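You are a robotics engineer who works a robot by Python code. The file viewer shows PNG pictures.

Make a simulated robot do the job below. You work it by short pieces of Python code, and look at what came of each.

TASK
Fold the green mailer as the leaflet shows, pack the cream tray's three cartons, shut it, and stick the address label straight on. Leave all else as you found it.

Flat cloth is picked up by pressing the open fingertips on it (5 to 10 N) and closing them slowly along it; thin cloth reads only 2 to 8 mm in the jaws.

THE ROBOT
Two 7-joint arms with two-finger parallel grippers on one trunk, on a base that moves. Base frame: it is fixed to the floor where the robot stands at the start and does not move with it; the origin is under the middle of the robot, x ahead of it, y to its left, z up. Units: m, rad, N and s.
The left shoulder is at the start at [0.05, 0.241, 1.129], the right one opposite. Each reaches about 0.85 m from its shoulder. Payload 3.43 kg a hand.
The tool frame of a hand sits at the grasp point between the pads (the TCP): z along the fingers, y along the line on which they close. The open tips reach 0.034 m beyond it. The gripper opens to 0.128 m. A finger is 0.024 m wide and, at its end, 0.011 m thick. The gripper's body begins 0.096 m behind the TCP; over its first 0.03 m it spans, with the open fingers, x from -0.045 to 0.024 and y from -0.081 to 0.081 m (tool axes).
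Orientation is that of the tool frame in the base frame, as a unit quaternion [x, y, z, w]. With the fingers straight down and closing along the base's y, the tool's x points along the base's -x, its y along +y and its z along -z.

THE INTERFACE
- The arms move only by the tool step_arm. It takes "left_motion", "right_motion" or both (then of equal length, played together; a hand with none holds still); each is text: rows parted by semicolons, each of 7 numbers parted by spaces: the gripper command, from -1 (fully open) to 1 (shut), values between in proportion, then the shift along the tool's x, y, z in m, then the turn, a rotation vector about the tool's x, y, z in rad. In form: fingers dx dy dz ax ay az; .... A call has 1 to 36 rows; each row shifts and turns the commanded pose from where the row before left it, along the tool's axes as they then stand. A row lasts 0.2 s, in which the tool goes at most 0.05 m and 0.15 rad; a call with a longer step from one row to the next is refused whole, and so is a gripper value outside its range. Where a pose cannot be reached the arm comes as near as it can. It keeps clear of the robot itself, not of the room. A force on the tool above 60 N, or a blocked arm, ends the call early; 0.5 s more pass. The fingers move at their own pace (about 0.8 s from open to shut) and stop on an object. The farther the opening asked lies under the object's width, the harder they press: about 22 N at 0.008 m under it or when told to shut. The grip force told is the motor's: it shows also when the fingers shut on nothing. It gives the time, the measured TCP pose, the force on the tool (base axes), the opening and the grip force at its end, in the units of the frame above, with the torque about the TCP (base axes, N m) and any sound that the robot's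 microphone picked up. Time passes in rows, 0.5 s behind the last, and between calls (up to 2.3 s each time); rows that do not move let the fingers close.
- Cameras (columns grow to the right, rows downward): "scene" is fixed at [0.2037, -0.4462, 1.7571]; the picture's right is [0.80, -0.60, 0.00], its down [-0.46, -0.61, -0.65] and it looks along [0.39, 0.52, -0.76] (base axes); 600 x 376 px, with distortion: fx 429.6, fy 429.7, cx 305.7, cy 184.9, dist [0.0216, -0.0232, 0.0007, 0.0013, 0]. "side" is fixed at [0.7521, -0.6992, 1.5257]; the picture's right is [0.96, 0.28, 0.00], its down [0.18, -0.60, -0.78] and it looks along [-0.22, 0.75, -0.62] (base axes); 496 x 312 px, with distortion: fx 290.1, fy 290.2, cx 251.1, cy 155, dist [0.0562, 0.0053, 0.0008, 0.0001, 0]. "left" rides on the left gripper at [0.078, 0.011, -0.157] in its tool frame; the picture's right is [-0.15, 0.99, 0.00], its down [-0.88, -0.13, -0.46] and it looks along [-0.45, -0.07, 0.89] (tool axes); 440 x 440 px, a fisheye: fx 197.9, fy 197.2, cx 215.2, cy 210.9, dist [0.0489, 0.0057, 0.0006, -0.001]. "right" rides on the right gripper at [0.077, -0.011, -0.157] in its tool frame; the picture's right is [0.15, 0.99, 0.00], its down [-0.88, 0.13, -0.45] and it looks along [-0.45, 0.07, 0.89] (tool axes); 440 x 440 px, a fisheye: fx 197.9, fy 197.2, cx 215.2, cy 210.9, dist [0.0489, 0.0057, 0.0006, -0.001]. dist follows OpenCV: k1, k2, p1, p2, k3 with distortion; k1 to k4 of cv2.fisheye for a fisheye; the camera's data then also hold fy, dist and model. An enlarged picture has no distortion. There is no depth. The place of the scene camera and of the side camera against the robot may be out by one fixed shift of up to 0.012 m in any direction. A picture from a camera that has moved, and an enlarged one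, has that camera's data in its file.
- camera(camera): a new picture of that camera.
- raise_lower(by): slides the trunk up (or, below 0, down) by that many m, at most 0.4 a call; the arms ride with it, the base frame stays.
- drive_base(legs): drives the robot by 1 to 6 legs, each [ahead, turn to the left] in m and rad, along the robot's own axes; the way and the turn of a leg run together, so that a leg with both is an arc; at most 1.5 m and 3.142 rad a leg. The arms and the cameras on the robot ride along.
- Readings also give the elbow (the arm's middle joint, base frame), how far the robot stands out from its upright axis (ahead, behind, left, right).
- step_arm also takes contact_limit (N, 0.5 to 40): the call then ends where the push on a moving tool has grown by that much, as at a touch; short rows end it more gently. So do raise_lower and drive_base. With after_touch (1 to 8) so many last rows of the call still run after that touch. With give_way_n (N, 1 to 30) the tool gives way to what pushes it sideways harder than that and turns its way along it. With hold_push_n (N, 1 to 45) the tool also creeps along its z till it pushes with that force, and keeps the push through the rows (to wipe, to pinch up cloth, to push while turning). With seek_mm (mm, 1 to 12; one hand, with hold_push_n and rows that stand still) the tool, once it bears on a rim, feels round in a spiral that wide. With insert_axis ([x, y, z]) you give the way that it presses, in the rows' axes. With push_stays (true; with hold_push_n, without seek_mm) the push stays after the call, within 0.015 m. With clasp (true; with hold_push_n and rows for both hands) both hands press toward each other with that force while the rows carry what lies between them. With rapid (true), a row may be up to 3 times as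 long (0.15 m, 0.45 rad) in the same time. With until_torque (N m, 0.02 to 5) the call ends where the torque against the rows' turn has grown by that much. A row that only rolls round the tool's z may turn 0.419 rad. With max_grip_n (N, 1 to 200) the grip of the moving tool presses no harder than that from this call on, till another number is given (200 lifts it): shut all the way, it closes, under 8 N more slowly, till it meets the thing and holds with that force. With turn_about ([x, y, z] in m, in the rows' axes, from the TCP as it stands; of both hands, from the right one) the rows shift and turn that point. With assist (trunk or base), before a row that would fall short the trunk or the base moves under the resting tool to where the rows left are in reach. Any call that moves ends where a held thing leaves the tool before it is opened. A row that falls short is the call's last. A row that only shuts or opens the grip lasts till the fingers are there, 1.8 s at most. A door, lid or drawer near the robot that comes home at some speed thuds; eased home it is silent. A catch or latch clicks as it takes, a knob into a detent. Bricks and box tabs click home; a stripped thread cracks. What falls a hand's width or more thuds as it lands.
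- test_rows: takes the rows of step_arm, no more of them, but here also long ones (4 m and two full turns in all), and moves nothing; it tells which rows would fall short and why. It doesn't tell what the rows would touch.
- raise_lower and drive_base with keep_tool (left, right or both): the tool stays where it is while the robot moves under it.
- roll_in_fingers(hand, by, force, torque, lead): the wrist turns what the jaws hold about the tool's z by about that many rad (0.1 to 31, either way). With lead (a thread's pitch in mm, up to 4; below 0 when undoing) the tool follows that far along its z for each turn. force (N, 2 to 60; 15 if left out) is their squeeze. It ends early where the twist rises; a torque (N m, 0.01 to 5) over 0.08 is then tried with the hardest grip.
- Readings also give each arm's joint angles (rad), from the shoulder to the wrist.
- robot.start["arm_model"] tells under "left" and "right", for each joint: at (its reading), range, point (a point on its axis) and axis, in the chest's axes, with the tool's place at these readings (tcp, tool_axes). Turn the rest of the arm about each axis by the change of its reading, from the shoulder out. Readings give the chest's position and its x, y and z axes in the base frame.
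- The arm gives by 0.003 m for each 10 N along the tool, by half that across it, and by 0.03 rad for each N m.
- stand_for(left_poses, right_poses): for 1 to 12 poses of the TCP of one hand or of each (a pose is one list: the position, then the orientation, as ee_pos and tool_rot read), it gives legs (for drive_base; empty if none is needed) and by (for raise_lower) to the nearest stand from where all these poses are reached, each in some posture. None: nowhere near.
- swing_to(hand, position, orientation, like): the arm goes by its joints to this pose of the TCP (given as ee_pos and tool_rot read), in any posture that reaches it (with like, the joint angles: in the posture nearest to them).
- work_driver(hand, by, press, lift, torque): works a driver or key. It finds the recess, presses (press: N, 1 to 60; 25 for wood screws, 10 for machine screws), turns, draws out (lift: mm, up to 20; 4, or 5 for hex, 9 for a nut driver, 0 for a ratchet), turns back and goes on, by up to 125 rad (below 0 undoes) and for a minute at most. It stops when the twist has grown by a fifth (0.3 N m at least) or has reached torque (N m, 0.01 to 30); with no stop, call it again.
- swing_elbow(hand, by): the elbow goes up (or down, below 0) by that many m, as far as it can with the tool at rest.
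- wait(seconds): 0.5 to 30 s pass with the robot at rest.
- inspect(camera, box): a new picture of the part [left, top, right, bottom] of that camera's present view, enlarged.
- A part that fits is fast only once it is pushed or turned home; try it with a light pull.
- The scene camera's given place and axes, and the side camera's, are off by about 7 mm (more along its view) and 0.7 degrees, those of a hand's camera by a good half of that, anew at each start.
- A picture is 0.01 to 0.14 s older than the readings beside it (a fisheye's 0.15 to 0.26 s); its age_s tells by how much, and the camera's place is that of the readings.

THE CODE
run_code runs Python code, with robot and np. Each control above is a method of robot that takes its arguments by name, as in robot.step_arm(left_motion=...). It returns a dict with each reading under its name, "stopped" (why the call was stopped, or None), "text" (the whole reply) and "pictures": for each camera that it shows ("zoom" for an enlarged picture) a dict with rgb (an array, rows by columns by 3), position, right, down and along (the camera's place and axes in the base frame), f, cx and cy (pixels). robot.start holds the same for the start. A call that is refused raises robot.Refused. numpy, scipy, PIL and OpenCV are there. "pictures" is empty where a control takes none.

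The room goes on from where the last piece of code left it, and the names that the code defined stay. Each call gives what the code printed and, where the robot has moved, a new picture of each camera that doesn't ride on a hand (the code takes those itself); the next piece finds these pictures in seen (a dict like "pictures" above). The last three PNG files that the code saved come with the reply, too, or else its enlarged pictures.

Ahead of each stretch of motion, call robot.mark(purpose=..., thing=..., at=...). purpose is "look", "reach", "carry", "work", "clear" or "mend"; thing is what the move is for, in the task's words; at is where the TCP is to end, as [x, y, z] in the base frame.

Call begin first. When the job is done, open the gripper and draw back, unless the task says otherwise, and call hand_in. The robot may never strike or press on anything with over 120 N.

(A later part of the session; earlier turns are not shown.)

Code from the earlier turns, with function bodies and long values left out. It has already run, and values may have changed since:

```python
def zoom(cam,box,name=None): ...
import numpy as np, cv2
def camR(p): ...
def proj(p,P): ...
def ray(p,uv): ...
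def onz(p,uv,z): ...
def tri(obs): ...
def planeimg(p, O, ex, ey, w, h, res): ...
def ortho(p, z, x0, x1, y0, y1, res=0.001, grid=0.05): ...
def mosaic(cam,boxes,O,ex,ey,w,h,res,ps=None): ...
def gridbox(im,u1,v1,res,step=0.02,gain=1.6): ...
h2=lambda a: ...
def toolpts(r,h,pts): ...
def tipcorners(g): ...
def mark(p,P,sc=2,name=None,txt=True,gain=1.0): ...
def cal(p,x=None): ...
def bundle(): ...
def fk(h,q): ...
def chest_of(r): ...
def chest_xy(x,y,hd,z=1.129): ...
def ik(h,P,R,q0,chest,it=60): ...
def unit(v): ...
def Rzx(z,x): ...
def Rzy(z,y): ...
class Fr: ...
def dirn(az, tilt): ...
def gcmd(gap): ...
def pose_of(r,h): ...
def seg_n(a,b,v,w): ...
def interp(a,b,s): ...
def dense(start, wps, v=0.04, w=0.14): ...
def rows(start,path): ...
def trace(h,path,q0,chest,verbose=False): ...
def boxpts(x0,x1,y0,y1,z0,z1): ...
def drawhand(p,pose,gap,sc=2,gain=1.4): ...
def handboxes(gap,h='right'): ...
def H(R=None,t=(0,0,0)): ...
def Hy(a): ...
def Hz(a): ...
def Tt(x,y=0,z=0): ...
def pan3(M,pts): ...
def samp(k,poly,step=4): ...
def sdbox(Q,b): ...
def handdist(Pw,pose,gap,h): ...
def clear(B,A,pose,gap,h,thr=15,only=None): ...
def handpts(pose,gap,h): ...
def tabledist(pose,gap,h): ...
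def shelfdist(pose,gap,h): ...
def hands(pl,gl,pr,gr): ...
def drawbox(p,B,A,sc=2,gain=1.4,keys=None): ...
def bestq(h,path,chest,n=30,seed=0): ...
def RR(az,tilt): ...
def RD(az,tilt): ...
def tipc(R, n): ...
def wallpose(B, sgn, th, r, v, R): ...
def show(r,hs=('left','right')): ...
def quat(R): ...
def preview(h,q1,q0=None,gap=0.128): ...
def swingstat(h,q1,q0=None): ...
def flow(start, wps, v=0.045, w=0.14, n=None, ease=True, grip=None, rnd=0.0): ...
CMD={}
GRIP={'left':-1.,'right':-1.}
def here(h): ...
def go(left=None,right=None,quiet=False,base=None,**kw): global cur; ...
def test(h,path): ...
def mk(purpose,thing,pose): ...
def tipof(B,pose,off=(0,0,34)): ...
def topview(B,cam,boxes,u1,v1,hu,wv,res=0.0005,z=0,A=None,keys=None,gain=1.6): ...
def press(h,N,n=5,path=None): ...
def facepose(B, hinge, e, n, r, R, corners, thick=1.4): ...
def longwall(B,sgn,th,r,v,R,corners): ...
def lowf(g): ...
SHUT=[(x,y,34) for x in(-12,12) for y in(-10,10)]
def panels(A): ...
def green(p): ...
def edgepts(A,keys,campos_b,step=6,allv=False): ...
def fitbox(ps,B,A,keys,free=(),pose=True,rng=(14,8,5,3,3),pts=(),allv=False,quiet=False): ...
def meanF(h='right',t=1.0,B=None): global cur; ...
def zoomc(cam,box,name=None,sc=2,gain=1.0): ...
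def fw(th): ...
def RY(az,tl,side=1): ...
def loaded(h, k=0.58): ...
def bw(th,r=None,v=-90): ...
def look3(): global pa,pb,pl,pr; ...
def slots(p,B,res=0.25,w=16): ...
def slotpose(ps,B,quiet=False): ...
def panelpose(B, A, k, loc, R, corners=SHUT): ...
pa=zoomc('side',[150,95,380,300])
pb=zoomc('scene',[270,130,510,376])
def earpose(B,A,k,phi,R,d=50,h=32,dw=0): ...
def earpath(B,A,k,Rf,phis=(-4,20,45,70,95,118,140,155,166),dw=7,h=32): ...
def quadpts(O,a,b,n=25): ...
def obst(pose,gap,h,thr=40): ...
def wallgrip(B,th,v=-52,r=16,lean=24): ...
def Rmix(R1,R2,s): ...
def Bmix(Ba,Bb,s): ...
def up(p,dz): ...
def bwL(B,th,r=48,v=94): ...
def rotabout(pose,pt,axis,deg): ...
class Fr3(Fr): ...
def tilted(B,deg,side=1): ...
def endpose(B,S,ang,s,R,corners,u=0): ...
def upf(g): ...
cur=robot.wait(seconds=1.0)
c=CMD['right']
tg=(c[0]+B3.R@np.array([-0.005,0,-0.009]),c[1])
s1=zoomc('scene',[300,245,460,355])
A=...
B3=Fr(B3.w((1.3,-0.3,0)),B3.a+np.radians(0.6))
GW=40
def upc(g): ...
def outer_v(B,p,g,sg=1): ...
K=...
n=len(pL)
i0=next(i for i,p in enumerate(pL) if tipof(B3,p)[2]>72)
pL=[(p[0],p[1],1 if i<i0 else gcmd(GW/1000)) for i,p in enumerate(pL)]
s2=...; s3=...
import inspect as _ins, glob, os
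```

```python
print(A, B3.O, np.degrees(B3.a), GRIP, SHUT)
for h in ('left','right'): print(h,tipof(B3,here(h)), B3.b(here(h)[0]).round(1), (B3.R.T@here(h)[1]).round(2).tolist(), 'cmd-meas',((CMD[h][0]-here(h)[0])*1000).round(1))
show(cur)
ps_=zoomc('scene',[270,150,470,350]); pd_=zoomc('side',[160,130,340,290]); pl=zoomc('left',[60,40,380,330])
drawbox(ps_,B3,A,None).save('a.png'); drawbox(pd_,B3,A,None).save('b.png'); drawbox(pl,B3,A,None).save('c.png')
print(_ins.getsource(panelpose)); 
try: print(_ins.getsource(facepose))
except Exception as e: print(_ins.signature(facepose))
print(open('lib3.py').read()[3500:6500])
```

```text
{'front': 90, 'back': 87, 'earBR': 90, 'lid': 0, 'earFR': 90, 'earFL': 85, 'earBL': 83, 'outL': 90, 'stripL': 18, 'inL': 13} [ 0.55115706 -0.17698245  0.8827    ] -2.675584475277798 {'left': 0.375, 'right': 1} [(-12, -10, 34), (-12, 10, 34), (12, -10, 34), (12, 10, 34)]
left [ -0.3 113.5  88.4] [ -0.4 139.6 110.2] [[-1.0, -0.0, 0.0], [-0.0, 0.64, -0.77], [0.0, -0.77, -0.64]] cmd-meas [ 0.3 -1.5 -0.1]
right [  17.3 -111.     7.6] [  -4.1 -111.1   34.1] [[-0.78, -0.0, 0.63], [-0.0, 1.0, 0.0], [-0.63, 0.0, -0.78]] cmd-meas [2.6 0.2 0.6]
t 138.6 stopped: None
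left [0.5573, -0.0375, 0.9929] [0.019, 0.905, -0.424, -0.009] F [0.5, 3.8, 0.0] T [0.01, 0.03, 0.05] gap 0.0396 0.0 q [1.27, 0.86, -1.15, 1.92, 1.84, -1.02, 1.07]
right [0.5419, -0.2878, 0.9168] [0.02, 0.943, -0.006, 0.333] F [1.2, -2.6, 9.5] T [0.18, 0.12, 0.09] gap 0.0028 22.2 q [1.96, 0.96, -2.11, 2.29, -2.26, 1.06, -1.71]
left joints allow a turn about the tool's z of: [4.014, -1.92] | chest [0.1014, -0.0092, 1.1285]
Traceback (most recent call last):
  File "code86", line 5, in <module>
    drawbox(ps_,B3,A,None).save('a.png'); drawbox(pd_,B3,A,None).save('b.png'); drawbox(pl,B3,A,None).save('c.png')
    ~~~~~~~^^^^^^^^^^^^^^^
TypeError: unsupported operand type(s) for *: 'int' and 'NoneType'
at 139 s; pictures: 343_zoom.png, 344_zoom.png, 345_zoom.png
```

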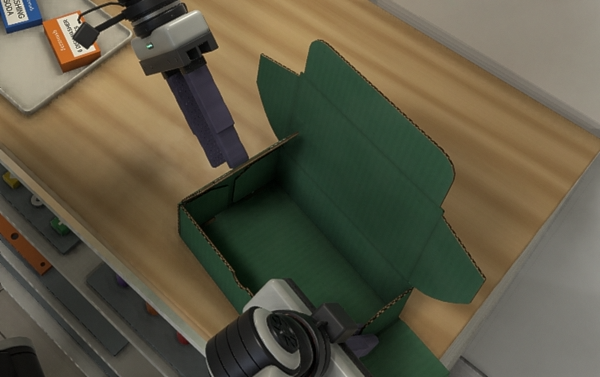

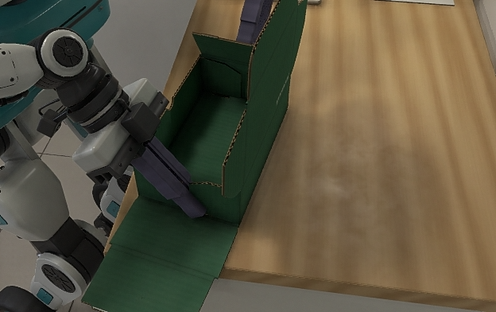

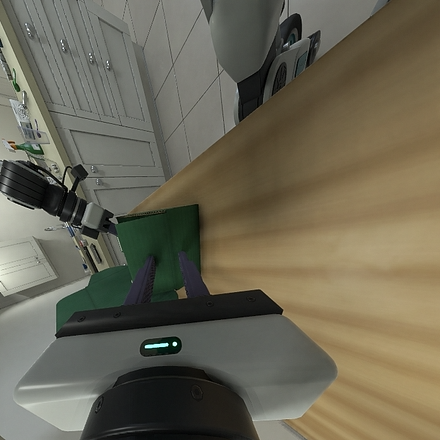

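```python
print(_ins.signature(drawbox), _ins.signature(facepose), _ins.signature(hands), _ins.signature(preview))
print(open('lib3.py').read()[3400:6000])
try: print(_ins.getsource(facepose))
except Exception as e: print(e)
pl=zoomc('left',[90,170,250,330])
drawbox(ps_,B3,A).save('a.png'); drawbox(pd_,B3,A).save('b.png'); drawbox(pl,B3,A).save('c.png')
```

```text
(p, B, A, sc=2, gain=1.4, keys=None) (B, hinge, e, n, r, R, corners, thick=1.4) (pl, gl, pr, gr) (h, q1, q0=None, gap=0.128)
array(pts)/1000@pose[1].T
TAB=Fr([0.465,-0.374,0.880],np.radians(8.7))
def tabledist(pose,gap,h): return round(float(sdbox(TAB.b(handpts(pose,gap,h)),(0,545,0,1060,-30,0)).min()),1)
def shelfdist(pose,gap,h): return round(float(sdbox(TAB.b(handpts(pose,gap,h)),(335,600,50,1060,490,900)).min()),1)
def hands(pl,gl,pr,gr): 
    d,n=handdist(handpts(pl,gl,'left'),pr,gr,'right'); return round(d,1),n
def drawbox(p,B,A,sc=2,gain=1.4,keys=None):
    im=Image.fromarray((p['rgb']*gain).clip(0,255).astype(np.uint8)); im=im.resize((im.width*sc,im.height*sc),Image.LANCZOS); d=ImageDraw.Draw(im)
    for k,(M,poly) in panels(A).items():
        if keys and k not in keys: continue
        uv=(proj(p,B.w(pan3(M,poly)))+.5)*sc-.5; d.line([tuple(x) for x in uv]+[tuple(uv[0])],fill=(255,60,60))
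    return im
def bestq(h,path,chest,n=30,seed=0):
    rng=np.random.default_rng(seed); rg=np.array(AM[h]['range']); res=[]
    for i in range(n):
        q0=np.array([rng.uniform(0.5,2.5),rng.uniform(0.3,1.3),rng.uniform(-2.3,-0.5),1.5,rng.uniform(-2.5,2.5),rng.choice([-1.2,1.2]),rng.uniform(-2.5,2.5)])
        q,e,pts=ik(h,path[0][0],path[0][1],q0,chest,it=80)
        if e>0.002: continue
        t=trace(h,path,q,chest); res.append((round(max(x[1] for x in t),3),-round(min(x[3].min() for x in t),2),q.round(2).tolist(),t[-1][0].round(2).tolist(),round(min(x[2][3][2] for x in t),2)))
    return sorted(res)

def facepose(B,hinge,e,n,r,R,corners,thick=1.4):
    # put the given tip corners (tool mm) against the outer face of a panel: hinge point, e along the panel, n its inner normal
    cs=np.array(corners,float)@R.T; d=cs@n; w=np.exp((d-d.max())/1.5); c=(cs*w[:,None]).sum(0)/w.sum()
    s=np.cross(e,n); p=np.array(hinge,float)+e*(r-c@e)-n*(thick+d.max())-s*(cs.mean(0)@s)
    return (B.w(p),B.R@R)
at 139 s; pictures: a.png, b.png, c.png
```

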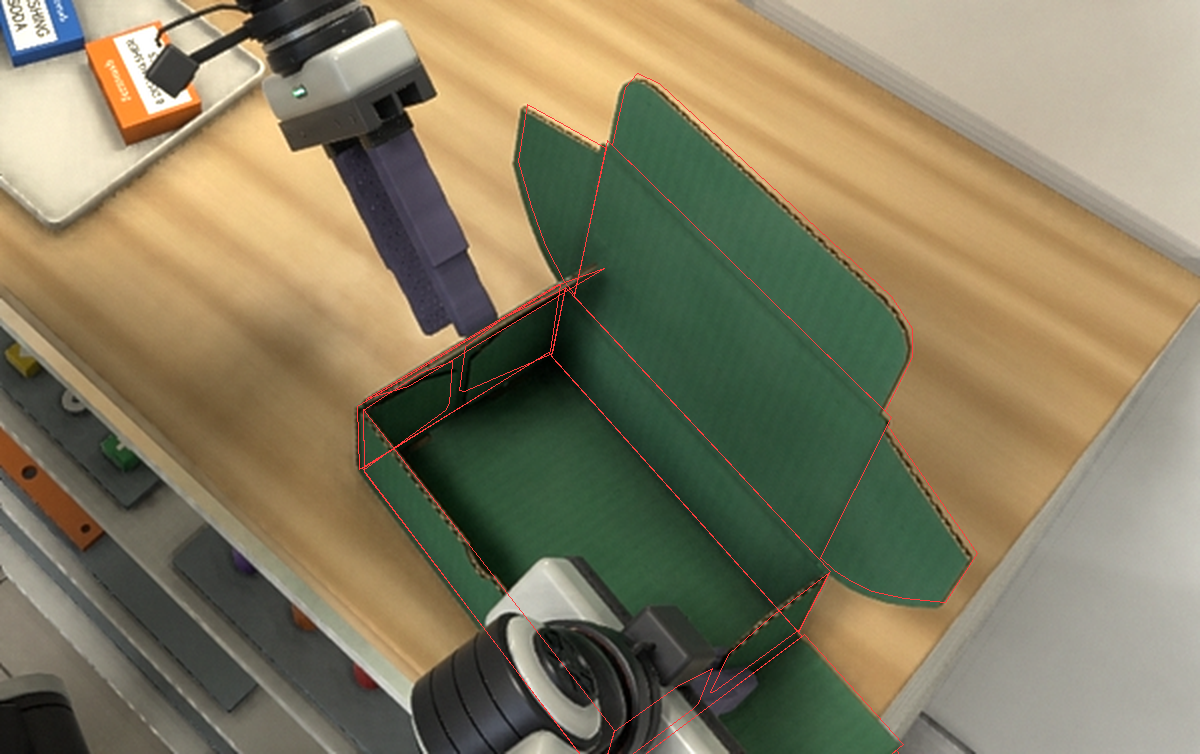

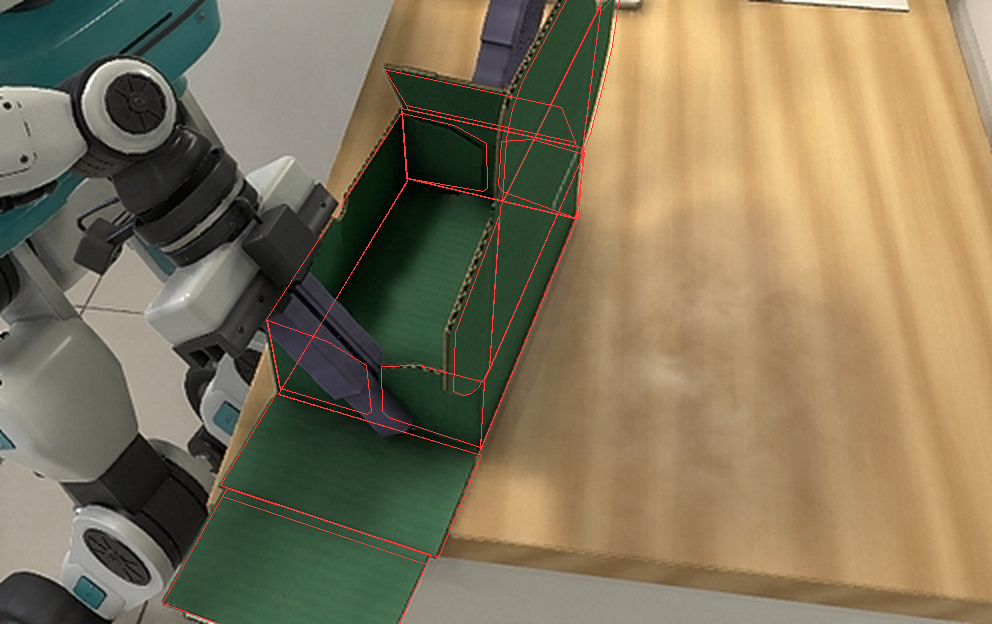

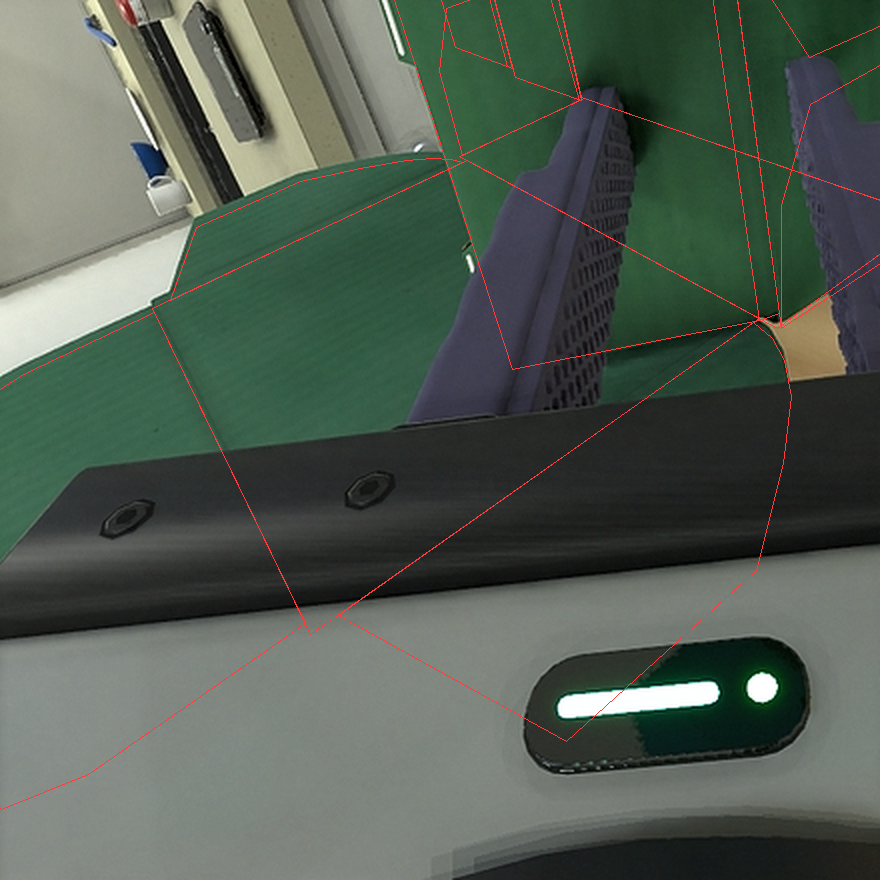

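```python
print(GW)
def pads(B,pose,g=40): return tipof(B,pose,(0,-g/2,34)),tipof(B,pose,(0,g/2,34))
def split(psi): d=psi-90; k=0.56-0.04*d/180; return (90,d*k,d*(1-k))
keysL=[(135,28,43),(150,28,35),(165,28,27),(180,29,20),(197,31,14),(215,37,8),(228,46,4),(238,57,0)]
WL=[]
for psi,s,tl in keysL:
    p,A2=endpose(B3,'L',split(psi),s,RY(-90,tl),upc(40)); WL.append(p)
    print(psi,pads(B3,p),{k:v for k,v in clear(B3,{**A,**A2},p,0.04,'left',thr=12).items()},hands(p,0.04,here('right'),0.003))
path=flow(here('left'),WL,v=0.012,w=0.09); test('left',path)
tr=trace('left',path,cur['left_joint angles'],chest_of(cur)); print(tr[-1][0].round(2),tr[-1][1],tr[-1][3].min())
```

```text
40
135 (array([-0. , 95.3, 95.7]), array([ -0. , 124.6,  68.4])) {'earBL': (np.float64(10.2), 'tip+'), 'outL': (np.float64(10.7), 'tip+'), 'stripL': (np.float64(11.3), 'tip+'), 'inL': (np.float64(0.4), 'tip-')} (np.float64(138.7), 'body')
150 (array([ 0. , 89. , 91.4]), array([  0. , 121.7,  68.4])) {'earFL': (np.float64(10.8), 'tip+'), 'earBL': (np.float64(8.5), 'tip+'), 'outL': (np.float64(7.9), 'tip+'), 'stripL': (np.float64(8.7), 'tip+'), 'inL': (np.float64(0.5), 'tip-')} (np.float64(132.7), 'body')
165 (array([ 0. , 84.2, 85.4]), array([  0. , 119.8,  67.2])) {'earFL': (np.float64(8.9), 'tip+'), 'earBL': (np.float64(6.7), 'tip+'), 'outL': (np.float64(5.8), 'tip+'), 'stripL': (np.float64(7.5), 'tip+'), 'inL': (np.float64(0.8), 'tip-')} (np.float64(129.1), 'body')
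180 (array([ 0. , 80.3, 78.1]), array([  0. , 117.9,  64.4])) {'earFL': (np.float64(5.7), 'tip+'), 'earBL': (np.float64(3.7), 'tip+'), 'outL': (np.float64(4.2), 'tip+'), 'stripL': (np.float64(6.4), 'tip+'), 'inL': (np.float64(0.4), 'tip-')} (np.float64(127.6), 'body')
197 (array([-0. , 78. , 68.3]), array([  0. , 116.9,  58.6])) {'earFL': (np.float64(0.9), 'tip+'), 'earBL': (np.float64(-1.2), 'tip+'), 'outL': (np.float64(2.9), 'tip+'), 'stripL': (np.float64(6.1), 'tip+'), 'inL': (np.float64(0.9), 'tip-')} (np.float64(122.8), 'body')
215 (array([ 0. , 76.3, 55.1]), array([  0. , 115.9,  49.5])) {'earFL': (np.float64(-1.0), 'tip+'), 'earBL': (np.float64(-3.1), 'tip+'), 'outL': (np.float64(2.0), 'tip+'), 'stripL': (np.float64(5.1), 'tip+'), 'inL': (np.float64(0.7), 'tip-')} (np.float64(111.3), 'body')
228 (array([ 0. , 75.3, 41.2]), array([ -0. , 115.2,  38.4])) {'earFL': (np.float64(-1.6), 'tip+'), 'earBL': (np.float64(-3.8), 'tip+'), 'outL': (np.float64(1.2), 'tip+'), 'stripL': (np.float64(3.6), 'tip+'), 'inL': (np.float64(1.3), 'tip-')} (np.float64(97.1), 'body')
238 (array([ 0. , 75.6, 26.3]), array([ -0. , 115.6,  26.3])) {'earFL': (np.float64(-1.3), 'tip+'), 'earBL': (np.float64(-3.7), 'tip+'), 'outL': (np.float64(1.6), 'tip+'), 'stripL': (np.float64(1.6), 'fing+'), 'inL': (np.float64(0.7), 'tip-')} (np.float64(83.9), 'body')
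left 12 rows: every row is in reach
[ 1.65  0.21 -1.52  1.49  1.65 -1.65  1.41] 1.663925301067529e-09 0.3608935971472269
at 139 s; pictures: scene, side
```

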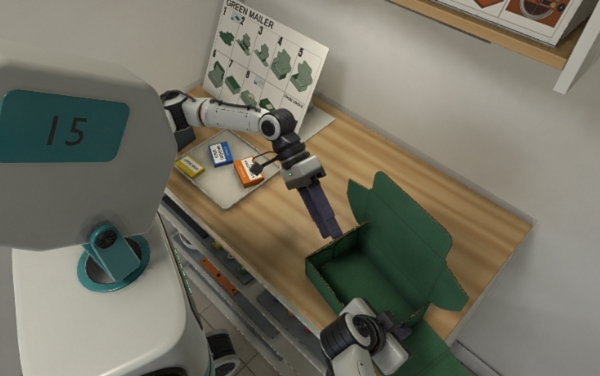

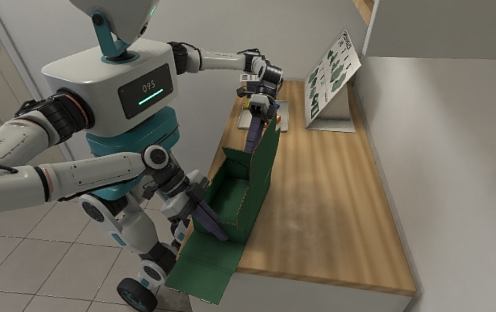

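```python
A.update(earFL=90,earBL=90)
mk('work','left inner wall of the mailer',WL[4])
go(left=flow(here('left'),WL[:5],v=0.012,w=0.08))
A2={**A,**dict(zip(('outL','stripL','inL'),split(197)))}
print(pads(B3,here('left')))
ps_=zoomc('scene',[280,190,420,300]); pd_=zoomc('side',[190,130,310,230]); pl=zoomc('left',[100,130,330,330])
drawbox(ps_,B3,A2).save('a.png'); drawbox(pd_,B3,A2).save('b.png'); drawbox(pl,B3,A2).save('c.png')
```

```text
t 140.9 stopped: None
left [0.5568, -0.0743, 0.98] [0.026, 0.992, -0.12, -0.004] F [-0.8, 0.3, 2.2] T [0.0, 0.04, 0.0] gap 0.0398 0.1 q [1.62, 0.4, -1.38, 1.64, 1.68, -1.54, 1.38]
left joints allow a turn about the tool's z of: [4.363, -1.571] | chest [0.1009, -0.0092, 1.1286]
left err mm [ 0.7 -2.9  0.8] deg [ 0.21  0.09 -0.34]
(array([ 0.6, 75.3, 69.1]), array([  0.8, 114.1,  59.5]))
at 141 s; pictures: scene, side, a.png, b.png, c.png
```

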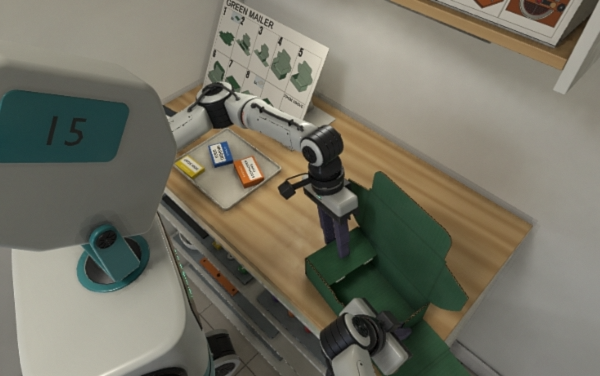

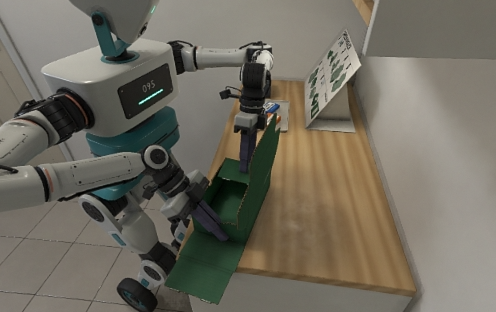

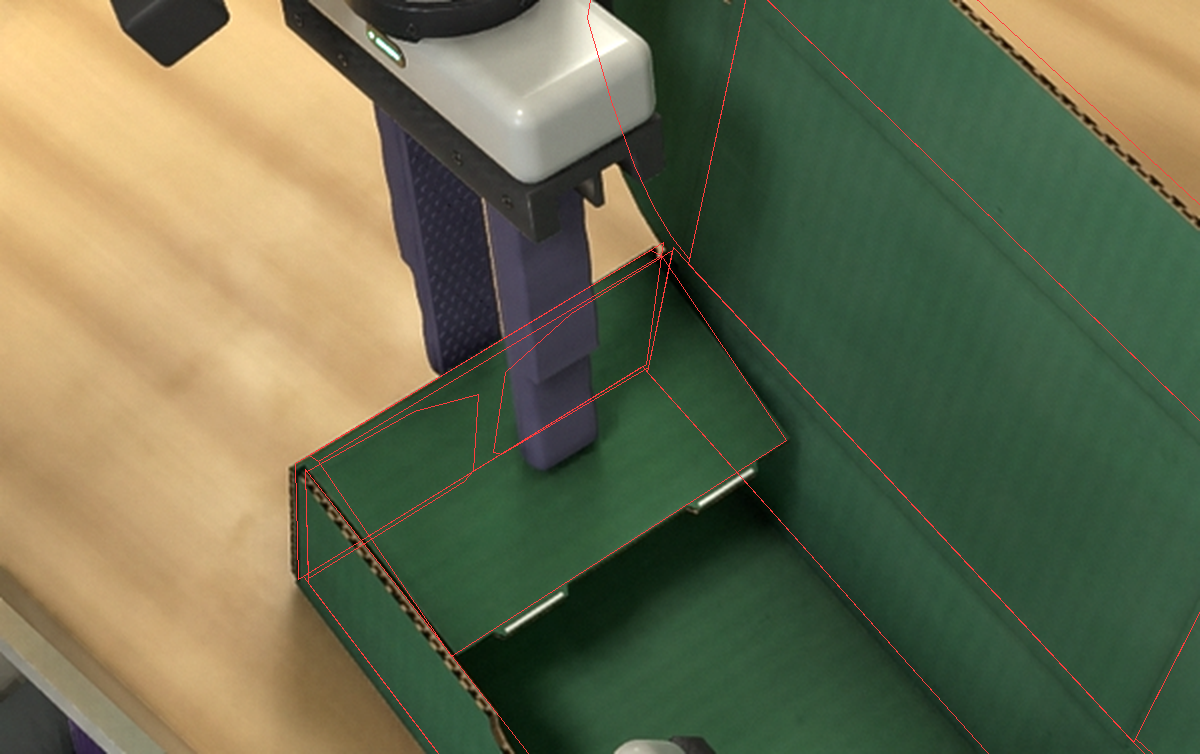

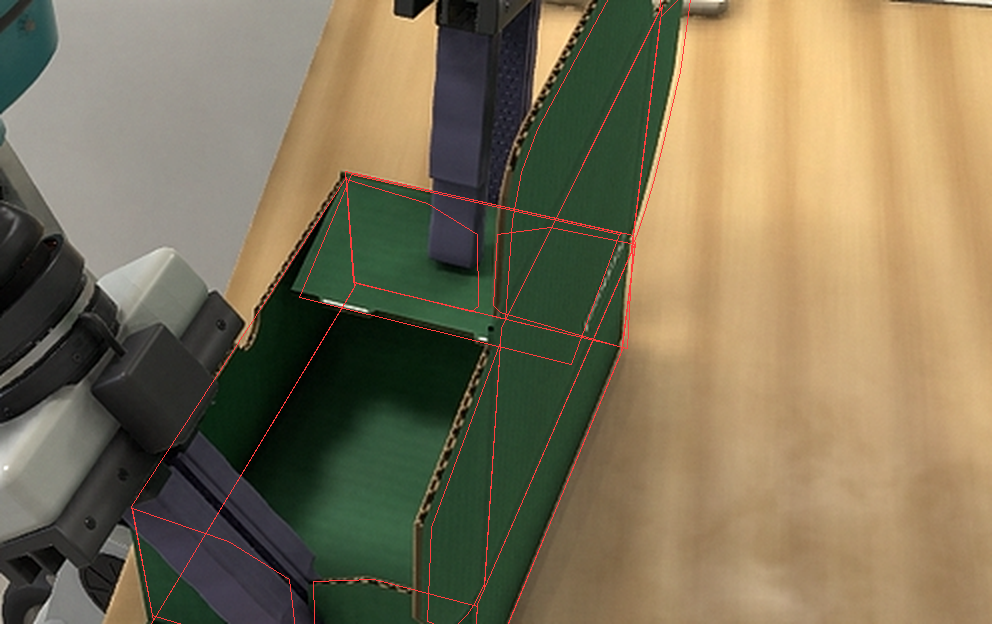

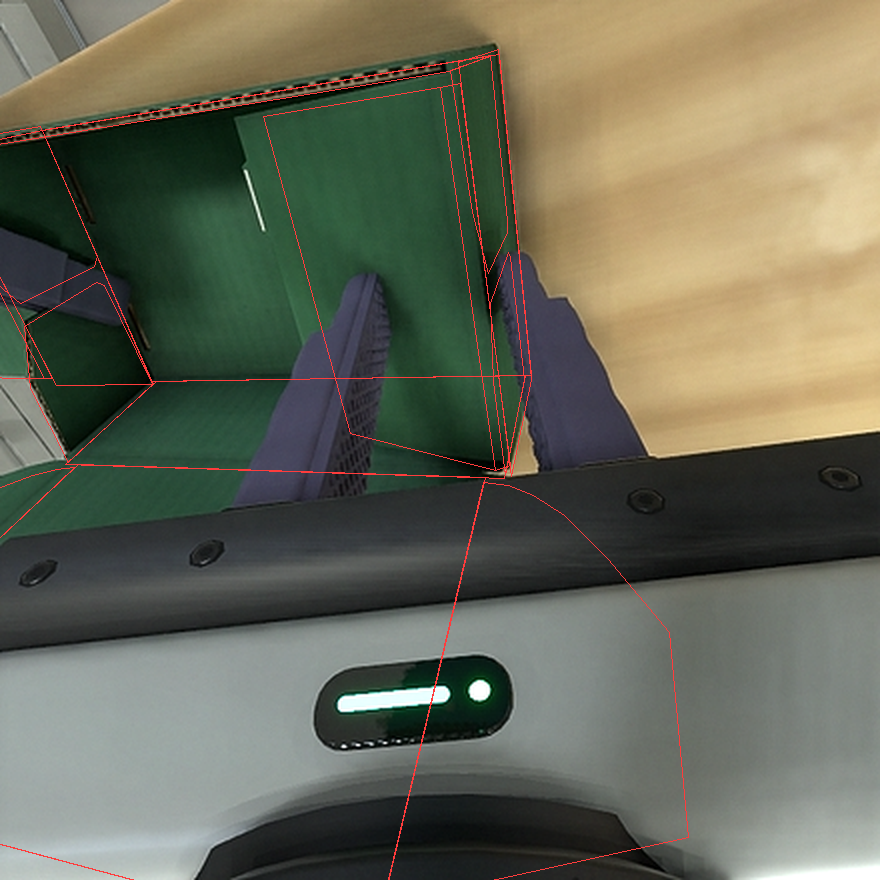

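```python
p1=flow(here('left'),WL[5:],v=0.012,w=0.08,ease=False)
R0=RY(-90,0)
p2=[]
for g,z in ((34,22.5),(28,19.8),(22,18),(17,17),(12,16.5)):
    P,R=B3.pose((0,115.4-g/2,z),R0); p2.append((P,R,gcmd(g/1000)))
P,R=B3.pose((0,110,16.5),R0); p2+=[(P,R,gcmd(0.008))]*2
mk('work','left inner wall of the mailer',(P,R))
go(left=p1+p2)
print(cur['text'])
A.update(outL=90,stripL=88,inL=90)
print(pads(B3,here('left'),cur['left_finger_gap']*1000))
ps_=zoomc('scene',[280,190,420,300]); pd_=zoomc('side',[190,130,310,230]); pl=zoomc('left',[100,130,330,330])
drawbox(ps_,B3,A,gain=2).save('a.png'); drawbox(pd_,B3,A,gain=2).save('b.png'); drawbox(pl,B3,A,gain=2).save('c.png')
```

```text
t 143.1 stopped: None
left [0.5553, -0.0724, 0.9395] [0.023, 1.0, -0.015, 0.003] F [-1.4, -8.5, 11.8] T [-0.5, -0.06, 0.12] gap 0.0215 19.1 q [1.63, 0.27, -1.51, 1.56, 1.63, -1.62, 1.42]
left joints allow a turn about the tool's z of: [4.363, -1.571] | chest [0.1015, -0.0097, 1.1292]
left err mm [-1.  -5.3  6.3] deg [-1.73 -0.3   0.04]
time_s: 143.1
left_ee_pos: [0.5553, -0.0724, 0.9395]
left_tool_rot: [0.023, 1.0, -0.015, 0.003]
left_force: [-1.4, -8.5, 11.8]
left_wrist_torque: [-0.5, -0.06, 0.12]
left_finger_gap: 0.0215
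left_grasp_force: 19.1
left_joint angles: [1.634, 0.271, -1.511, 1.557, 1.632, -1.616, 1.415]
left_elbow: [0.502, 0.2301, 1.1499]
right_ee_pos: [0.5432, -0.2869, 0.917]
right_tool_rot: [0.021, 0.942, -0.007, 0.336]
right_force: [-0.1, 2.4, 8.3]
right_wrist_torque: [-0.07, -0.09, -0.12]
right_finger_gap: 0.0028
right_grasp_force: 22.3
right_joint angles: [1.95, 0.955, -2.114, 2.293, -2.276, 1.065, -1.693]
right_elbow: [0.2493, -0.5274, 1.1916]
left joints allow a turn about the tool's z of: [4.363, -1.571]
trunk travel left (down, up): [-0.302, 0.1]
robot x, y, heading: [0.101, -0.0096, -0.171]
stands out: [0.513, 0.28, 0.361, 0.552]
chest position: [0.1015, -0.0097, 1.1292]
chest axes: [[0.9852, -0.1713, 0.0016], [0.1713, 0.9852, 0.0004], [-0.0016, -0.0001, 1.0]]
(array([-0.5, 92.9, 23.1]), array([ -0.5, 114.4,  22.5]))
at 143 s; pictures: scene, side, a.png, b.png, c.png
```

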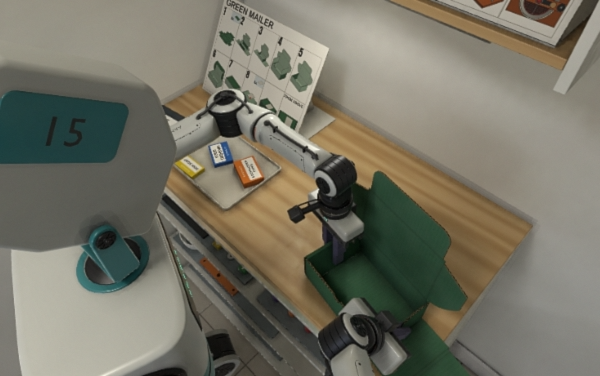

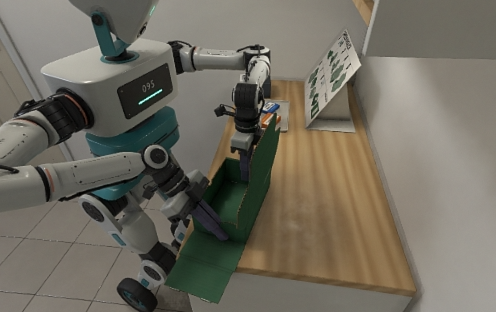

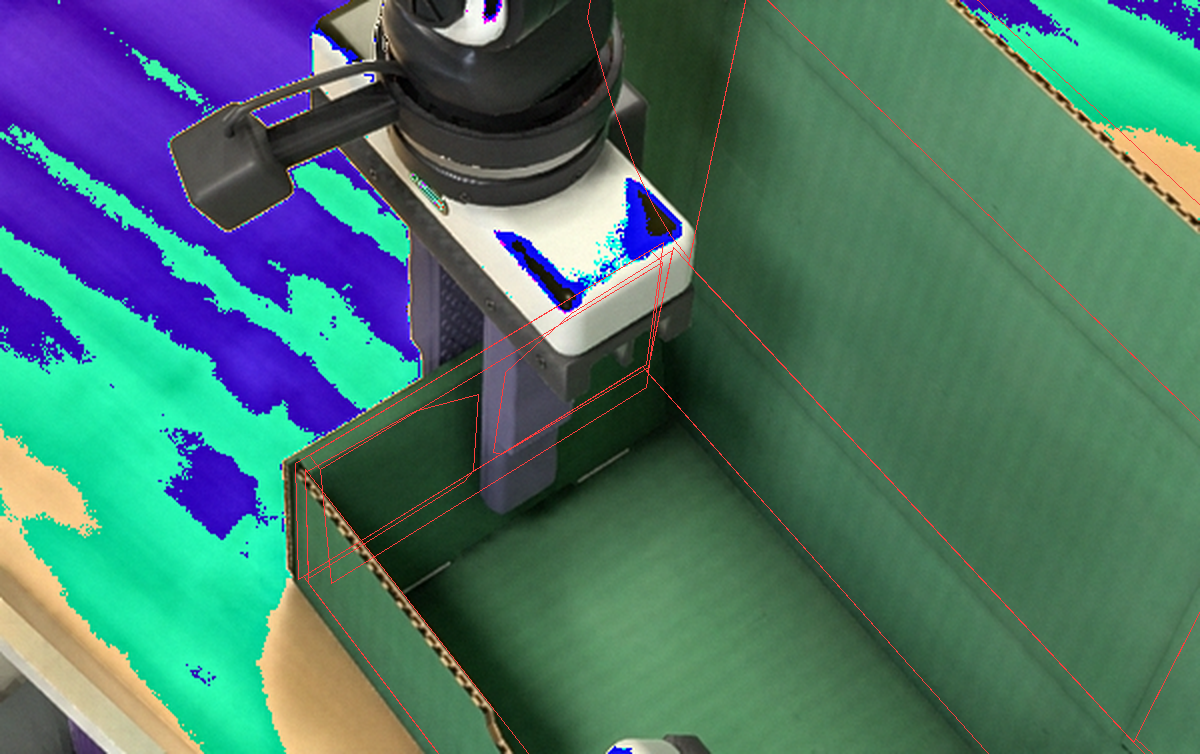

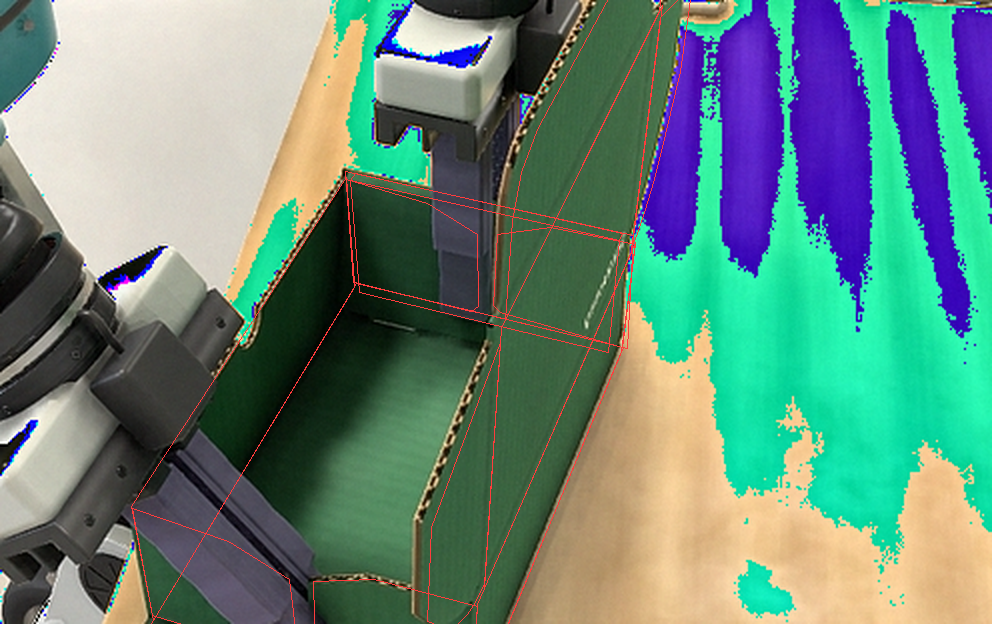

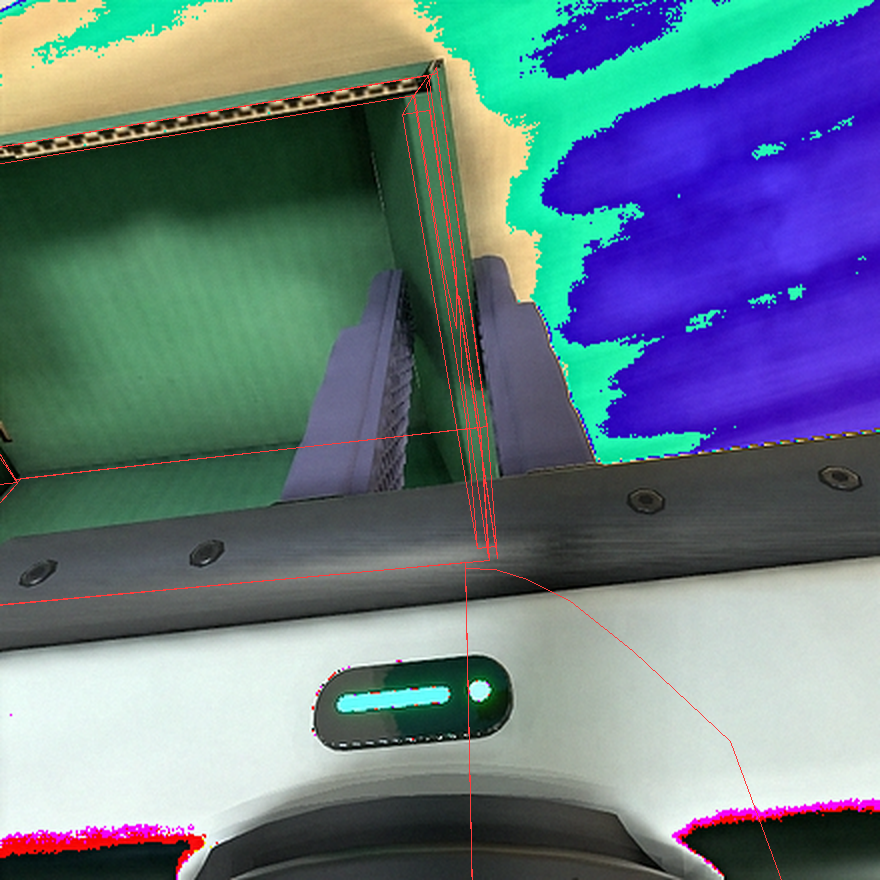

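```python
_db=drawbox
def drawbox(p,B,A,sc=2,gain=1.4,keys=None): return _db(p,B,A,sc,float(gain),keys)
c=CMD['left']
mk('work','left inner wall of the mailer',up(c,7))
go(left=[up(c,3.5)+(1,),up(c,7)+(1,)]+[up(c,7)+(1,)]*3,base={'left':c})
print([l for l in cur['text'].split('\n') if 'sound' in l or 'click' in l or 'mean' in l])
print(pads(B3,here('left'),cur['left_finger_gap']*1000), cur['right_force'])
ps_=zoomc('scene',[280,190,420,300]); pd_=zoomc('side',[190,130,310,230]); pl=zoomc('left',[100,130,330,330])
drawbox(ps_,B3,A,gain=1.6,keys=['inL','floor']).save('a.png'); drawbox(pd_,B3,A,gain=1.6,keys=['inL','floor']).save('b.png'); drawbox(pl,B3,A,gain=1.6,keys=['inL','floor']).save('c.png')
```

```text
t 144.9 stopped: None
left [0.5537, -0.0667, 0.9411] [0.024, 1.0, -0.001, 0.001] F [-0.7, 1.0, 1.8] T [0.09, 0.25, -0.04] gap 0.0086 21.9 q [1.64, 0.26, -1.52, 1.55, 1.64, -1.65, 1.41]
left joints allow a turn about the tool's z of: [4.363, -1.571] | chest [0.1011, -0.0087, 1.1303]
left err mm [-2.6  0.4  0.9] deg [-0.12 -0.11 -0.07]
['left_mean force: [-0.48, -2.41, 1.42]', 'right_mean force: [-0.28, 3.12, 8.2]']
(array([ -2.5, 105.9,  24.4]), array([ -2.5, 114.5,  24.4])) [0.2, 2.9, 8.9]
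at 145 s; pictures: scene, side, a.png, b.png, c.png
```

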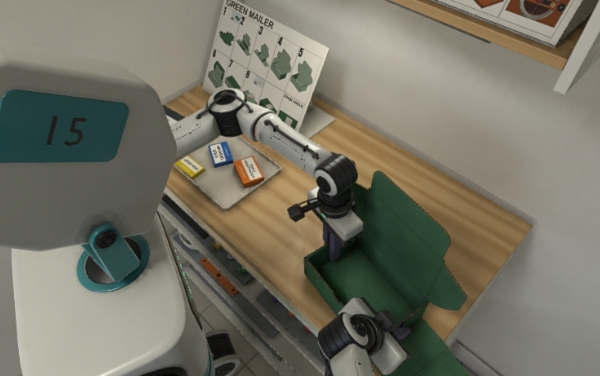

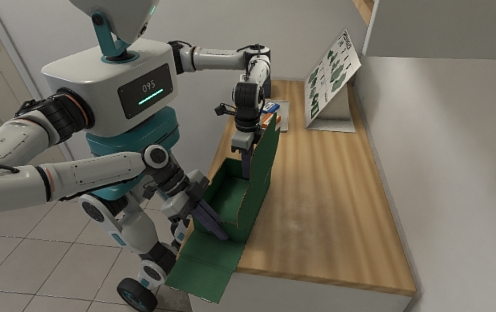

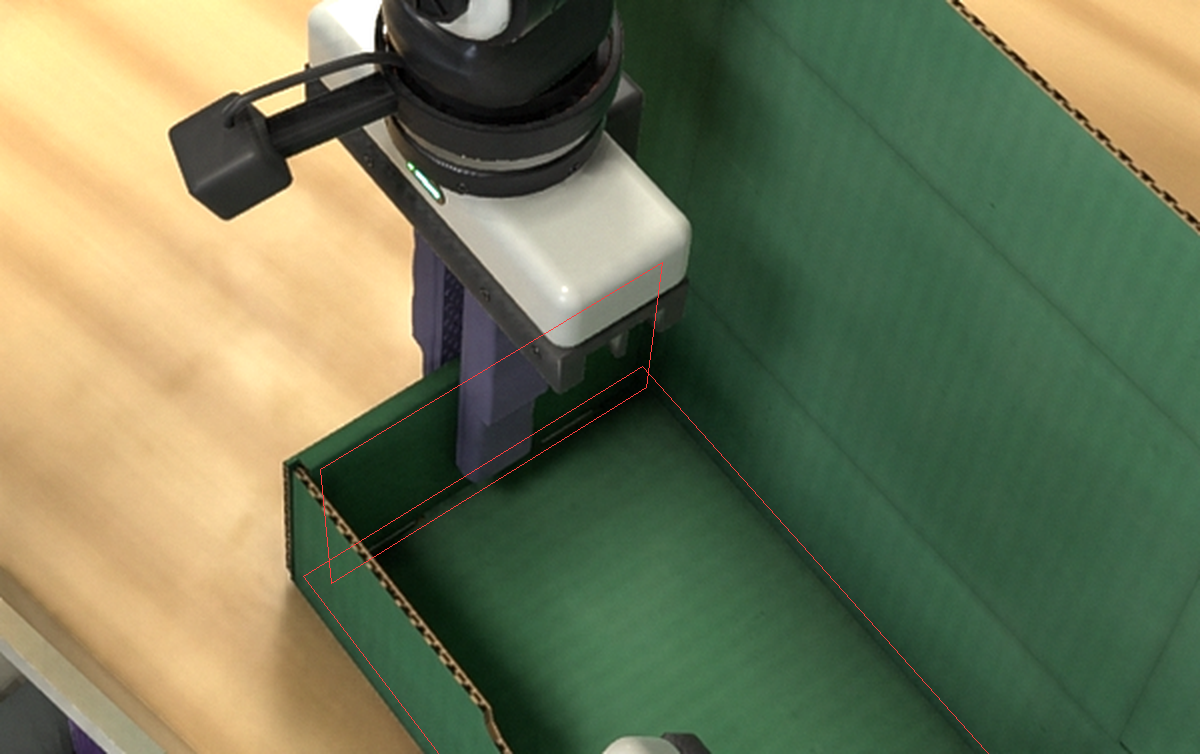

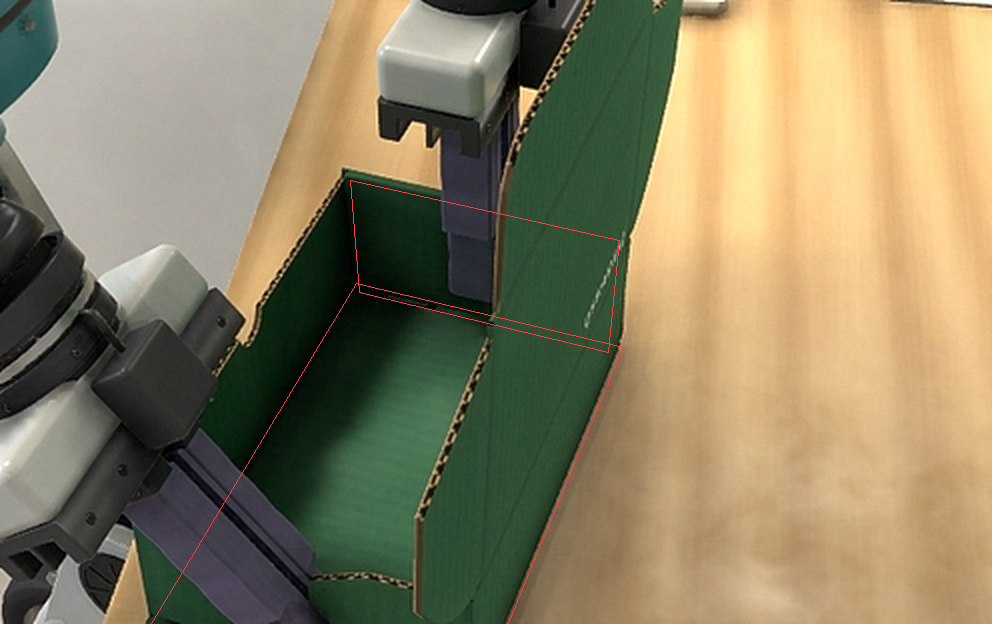

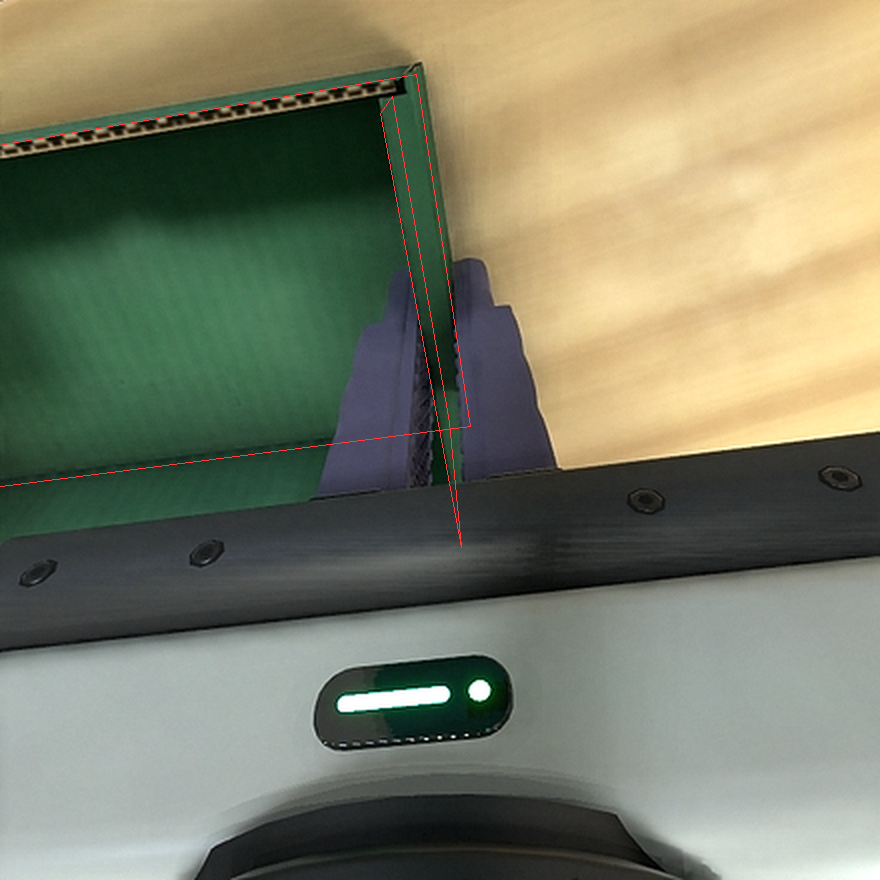

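```python
print(cur['text'][-600:])
zoomc('scene',[315,228,355,262],'a.png',2,3.0); zoomc('side',[228,152,262,178],'b.png',2,3.0)
```

```text
0.336]
right_force: [0.2, 2.9, 8.9]
right_mean force: [-0.28, 3.12, 8.2]
right_wrist_torque: [-0.03, 0.11, -0.08]
right_finger_gap: 0.0028
right_grasp_force: 22.4
right_joint angles: [1.95, 0.955, -2.114, 2.295, -2.278, 1.065, -1.693]
right_elbow: [0.2493, -0.5274, 1.1916]
left joints allow a turn about the tool's z of: [4.363, -1.571]
trunk travel left (down, up): [-0.302, 0.1]
robot x, y, heading: [0.101, -0.0095, -0.171]
stands out: [0.513, 0.28, 0.361, 0.551]
chest position: [0.1011, -0.0087, 1.1303]
chest axes: [[0.9852, -0.1712, 0.001], [0.1712, 0.9852, -0.0006], [-0.0009, 0.0007, 1.0]]
at 145 s; pictures: a.png, b.png
```

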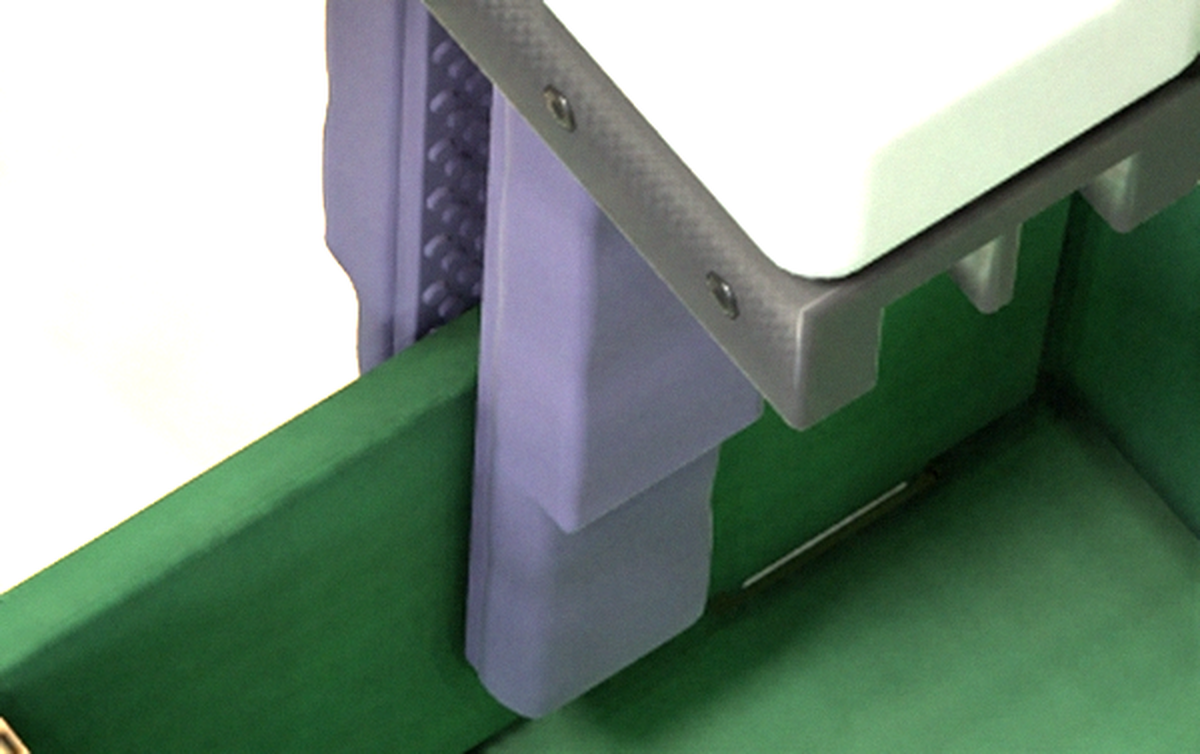

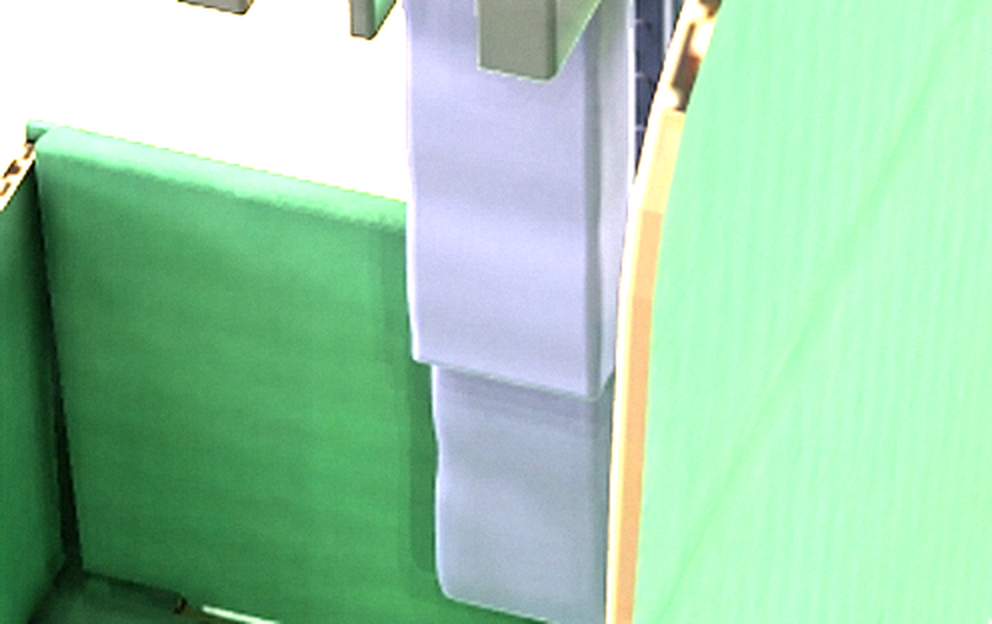

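```python
def sounds(): print('SOUND:',[l for l in cur['text'].split('\n') if any(k in l.lower() for k in ('sound','click','thud','crack','micro','heard'))], {k:v for k,v in cur.items() if 'mean' in k})
c=CMD['left']
mk('work','left inner wall tabs into their slots',up(c,-16))
go(left=[c+(1,)]+[up(c,-d)+(1,) for d in (4,8,12,16,16,16)],base={'left':c},max_grip_n=9)
sounds(); print(pads(B3,here('left'),cur['left_finger_gap']*1000), cur['right_force'])
zoomc('scene',[310,228,360,268],'a.png',2,3.0); zoomc('side',[224,152,264,186],'b.png',2,3.0)
```

```text
t 147.0 stopped: None
left [0.5546, -0.0667, 0.9282] [0.022, 1.0, -0.003, 0.002] F [-0.6, 1.5, 10.4] T [0.2, 0.02, 0.02] gap 0.0096 8.9 q [1.62, 0.27, -1.52, 1.56, 1.61, -1.63, 1.42]
left joints allow a turn about the tool's z of: [4.363, -1.571] | heard: click, click | chest [0.1007, -0.0087, 1.1302]
left err mm [-1.7  0.4  4. ] deg [-0.35 -0.22  0.15]
SOUND: ['heard: click, click'] {'left_mean force': [-0.91, 1.93, 12.63], 'right_mean force': [1.41, 2.34, 7.65]}
(array([ -1.6, 105.3,  11.5]), array([ -1.6, 114.9,  11.5])) [1.1, 2.0, 7.7]
at 147 s; pictures: scene, side, a.png, b.png
```

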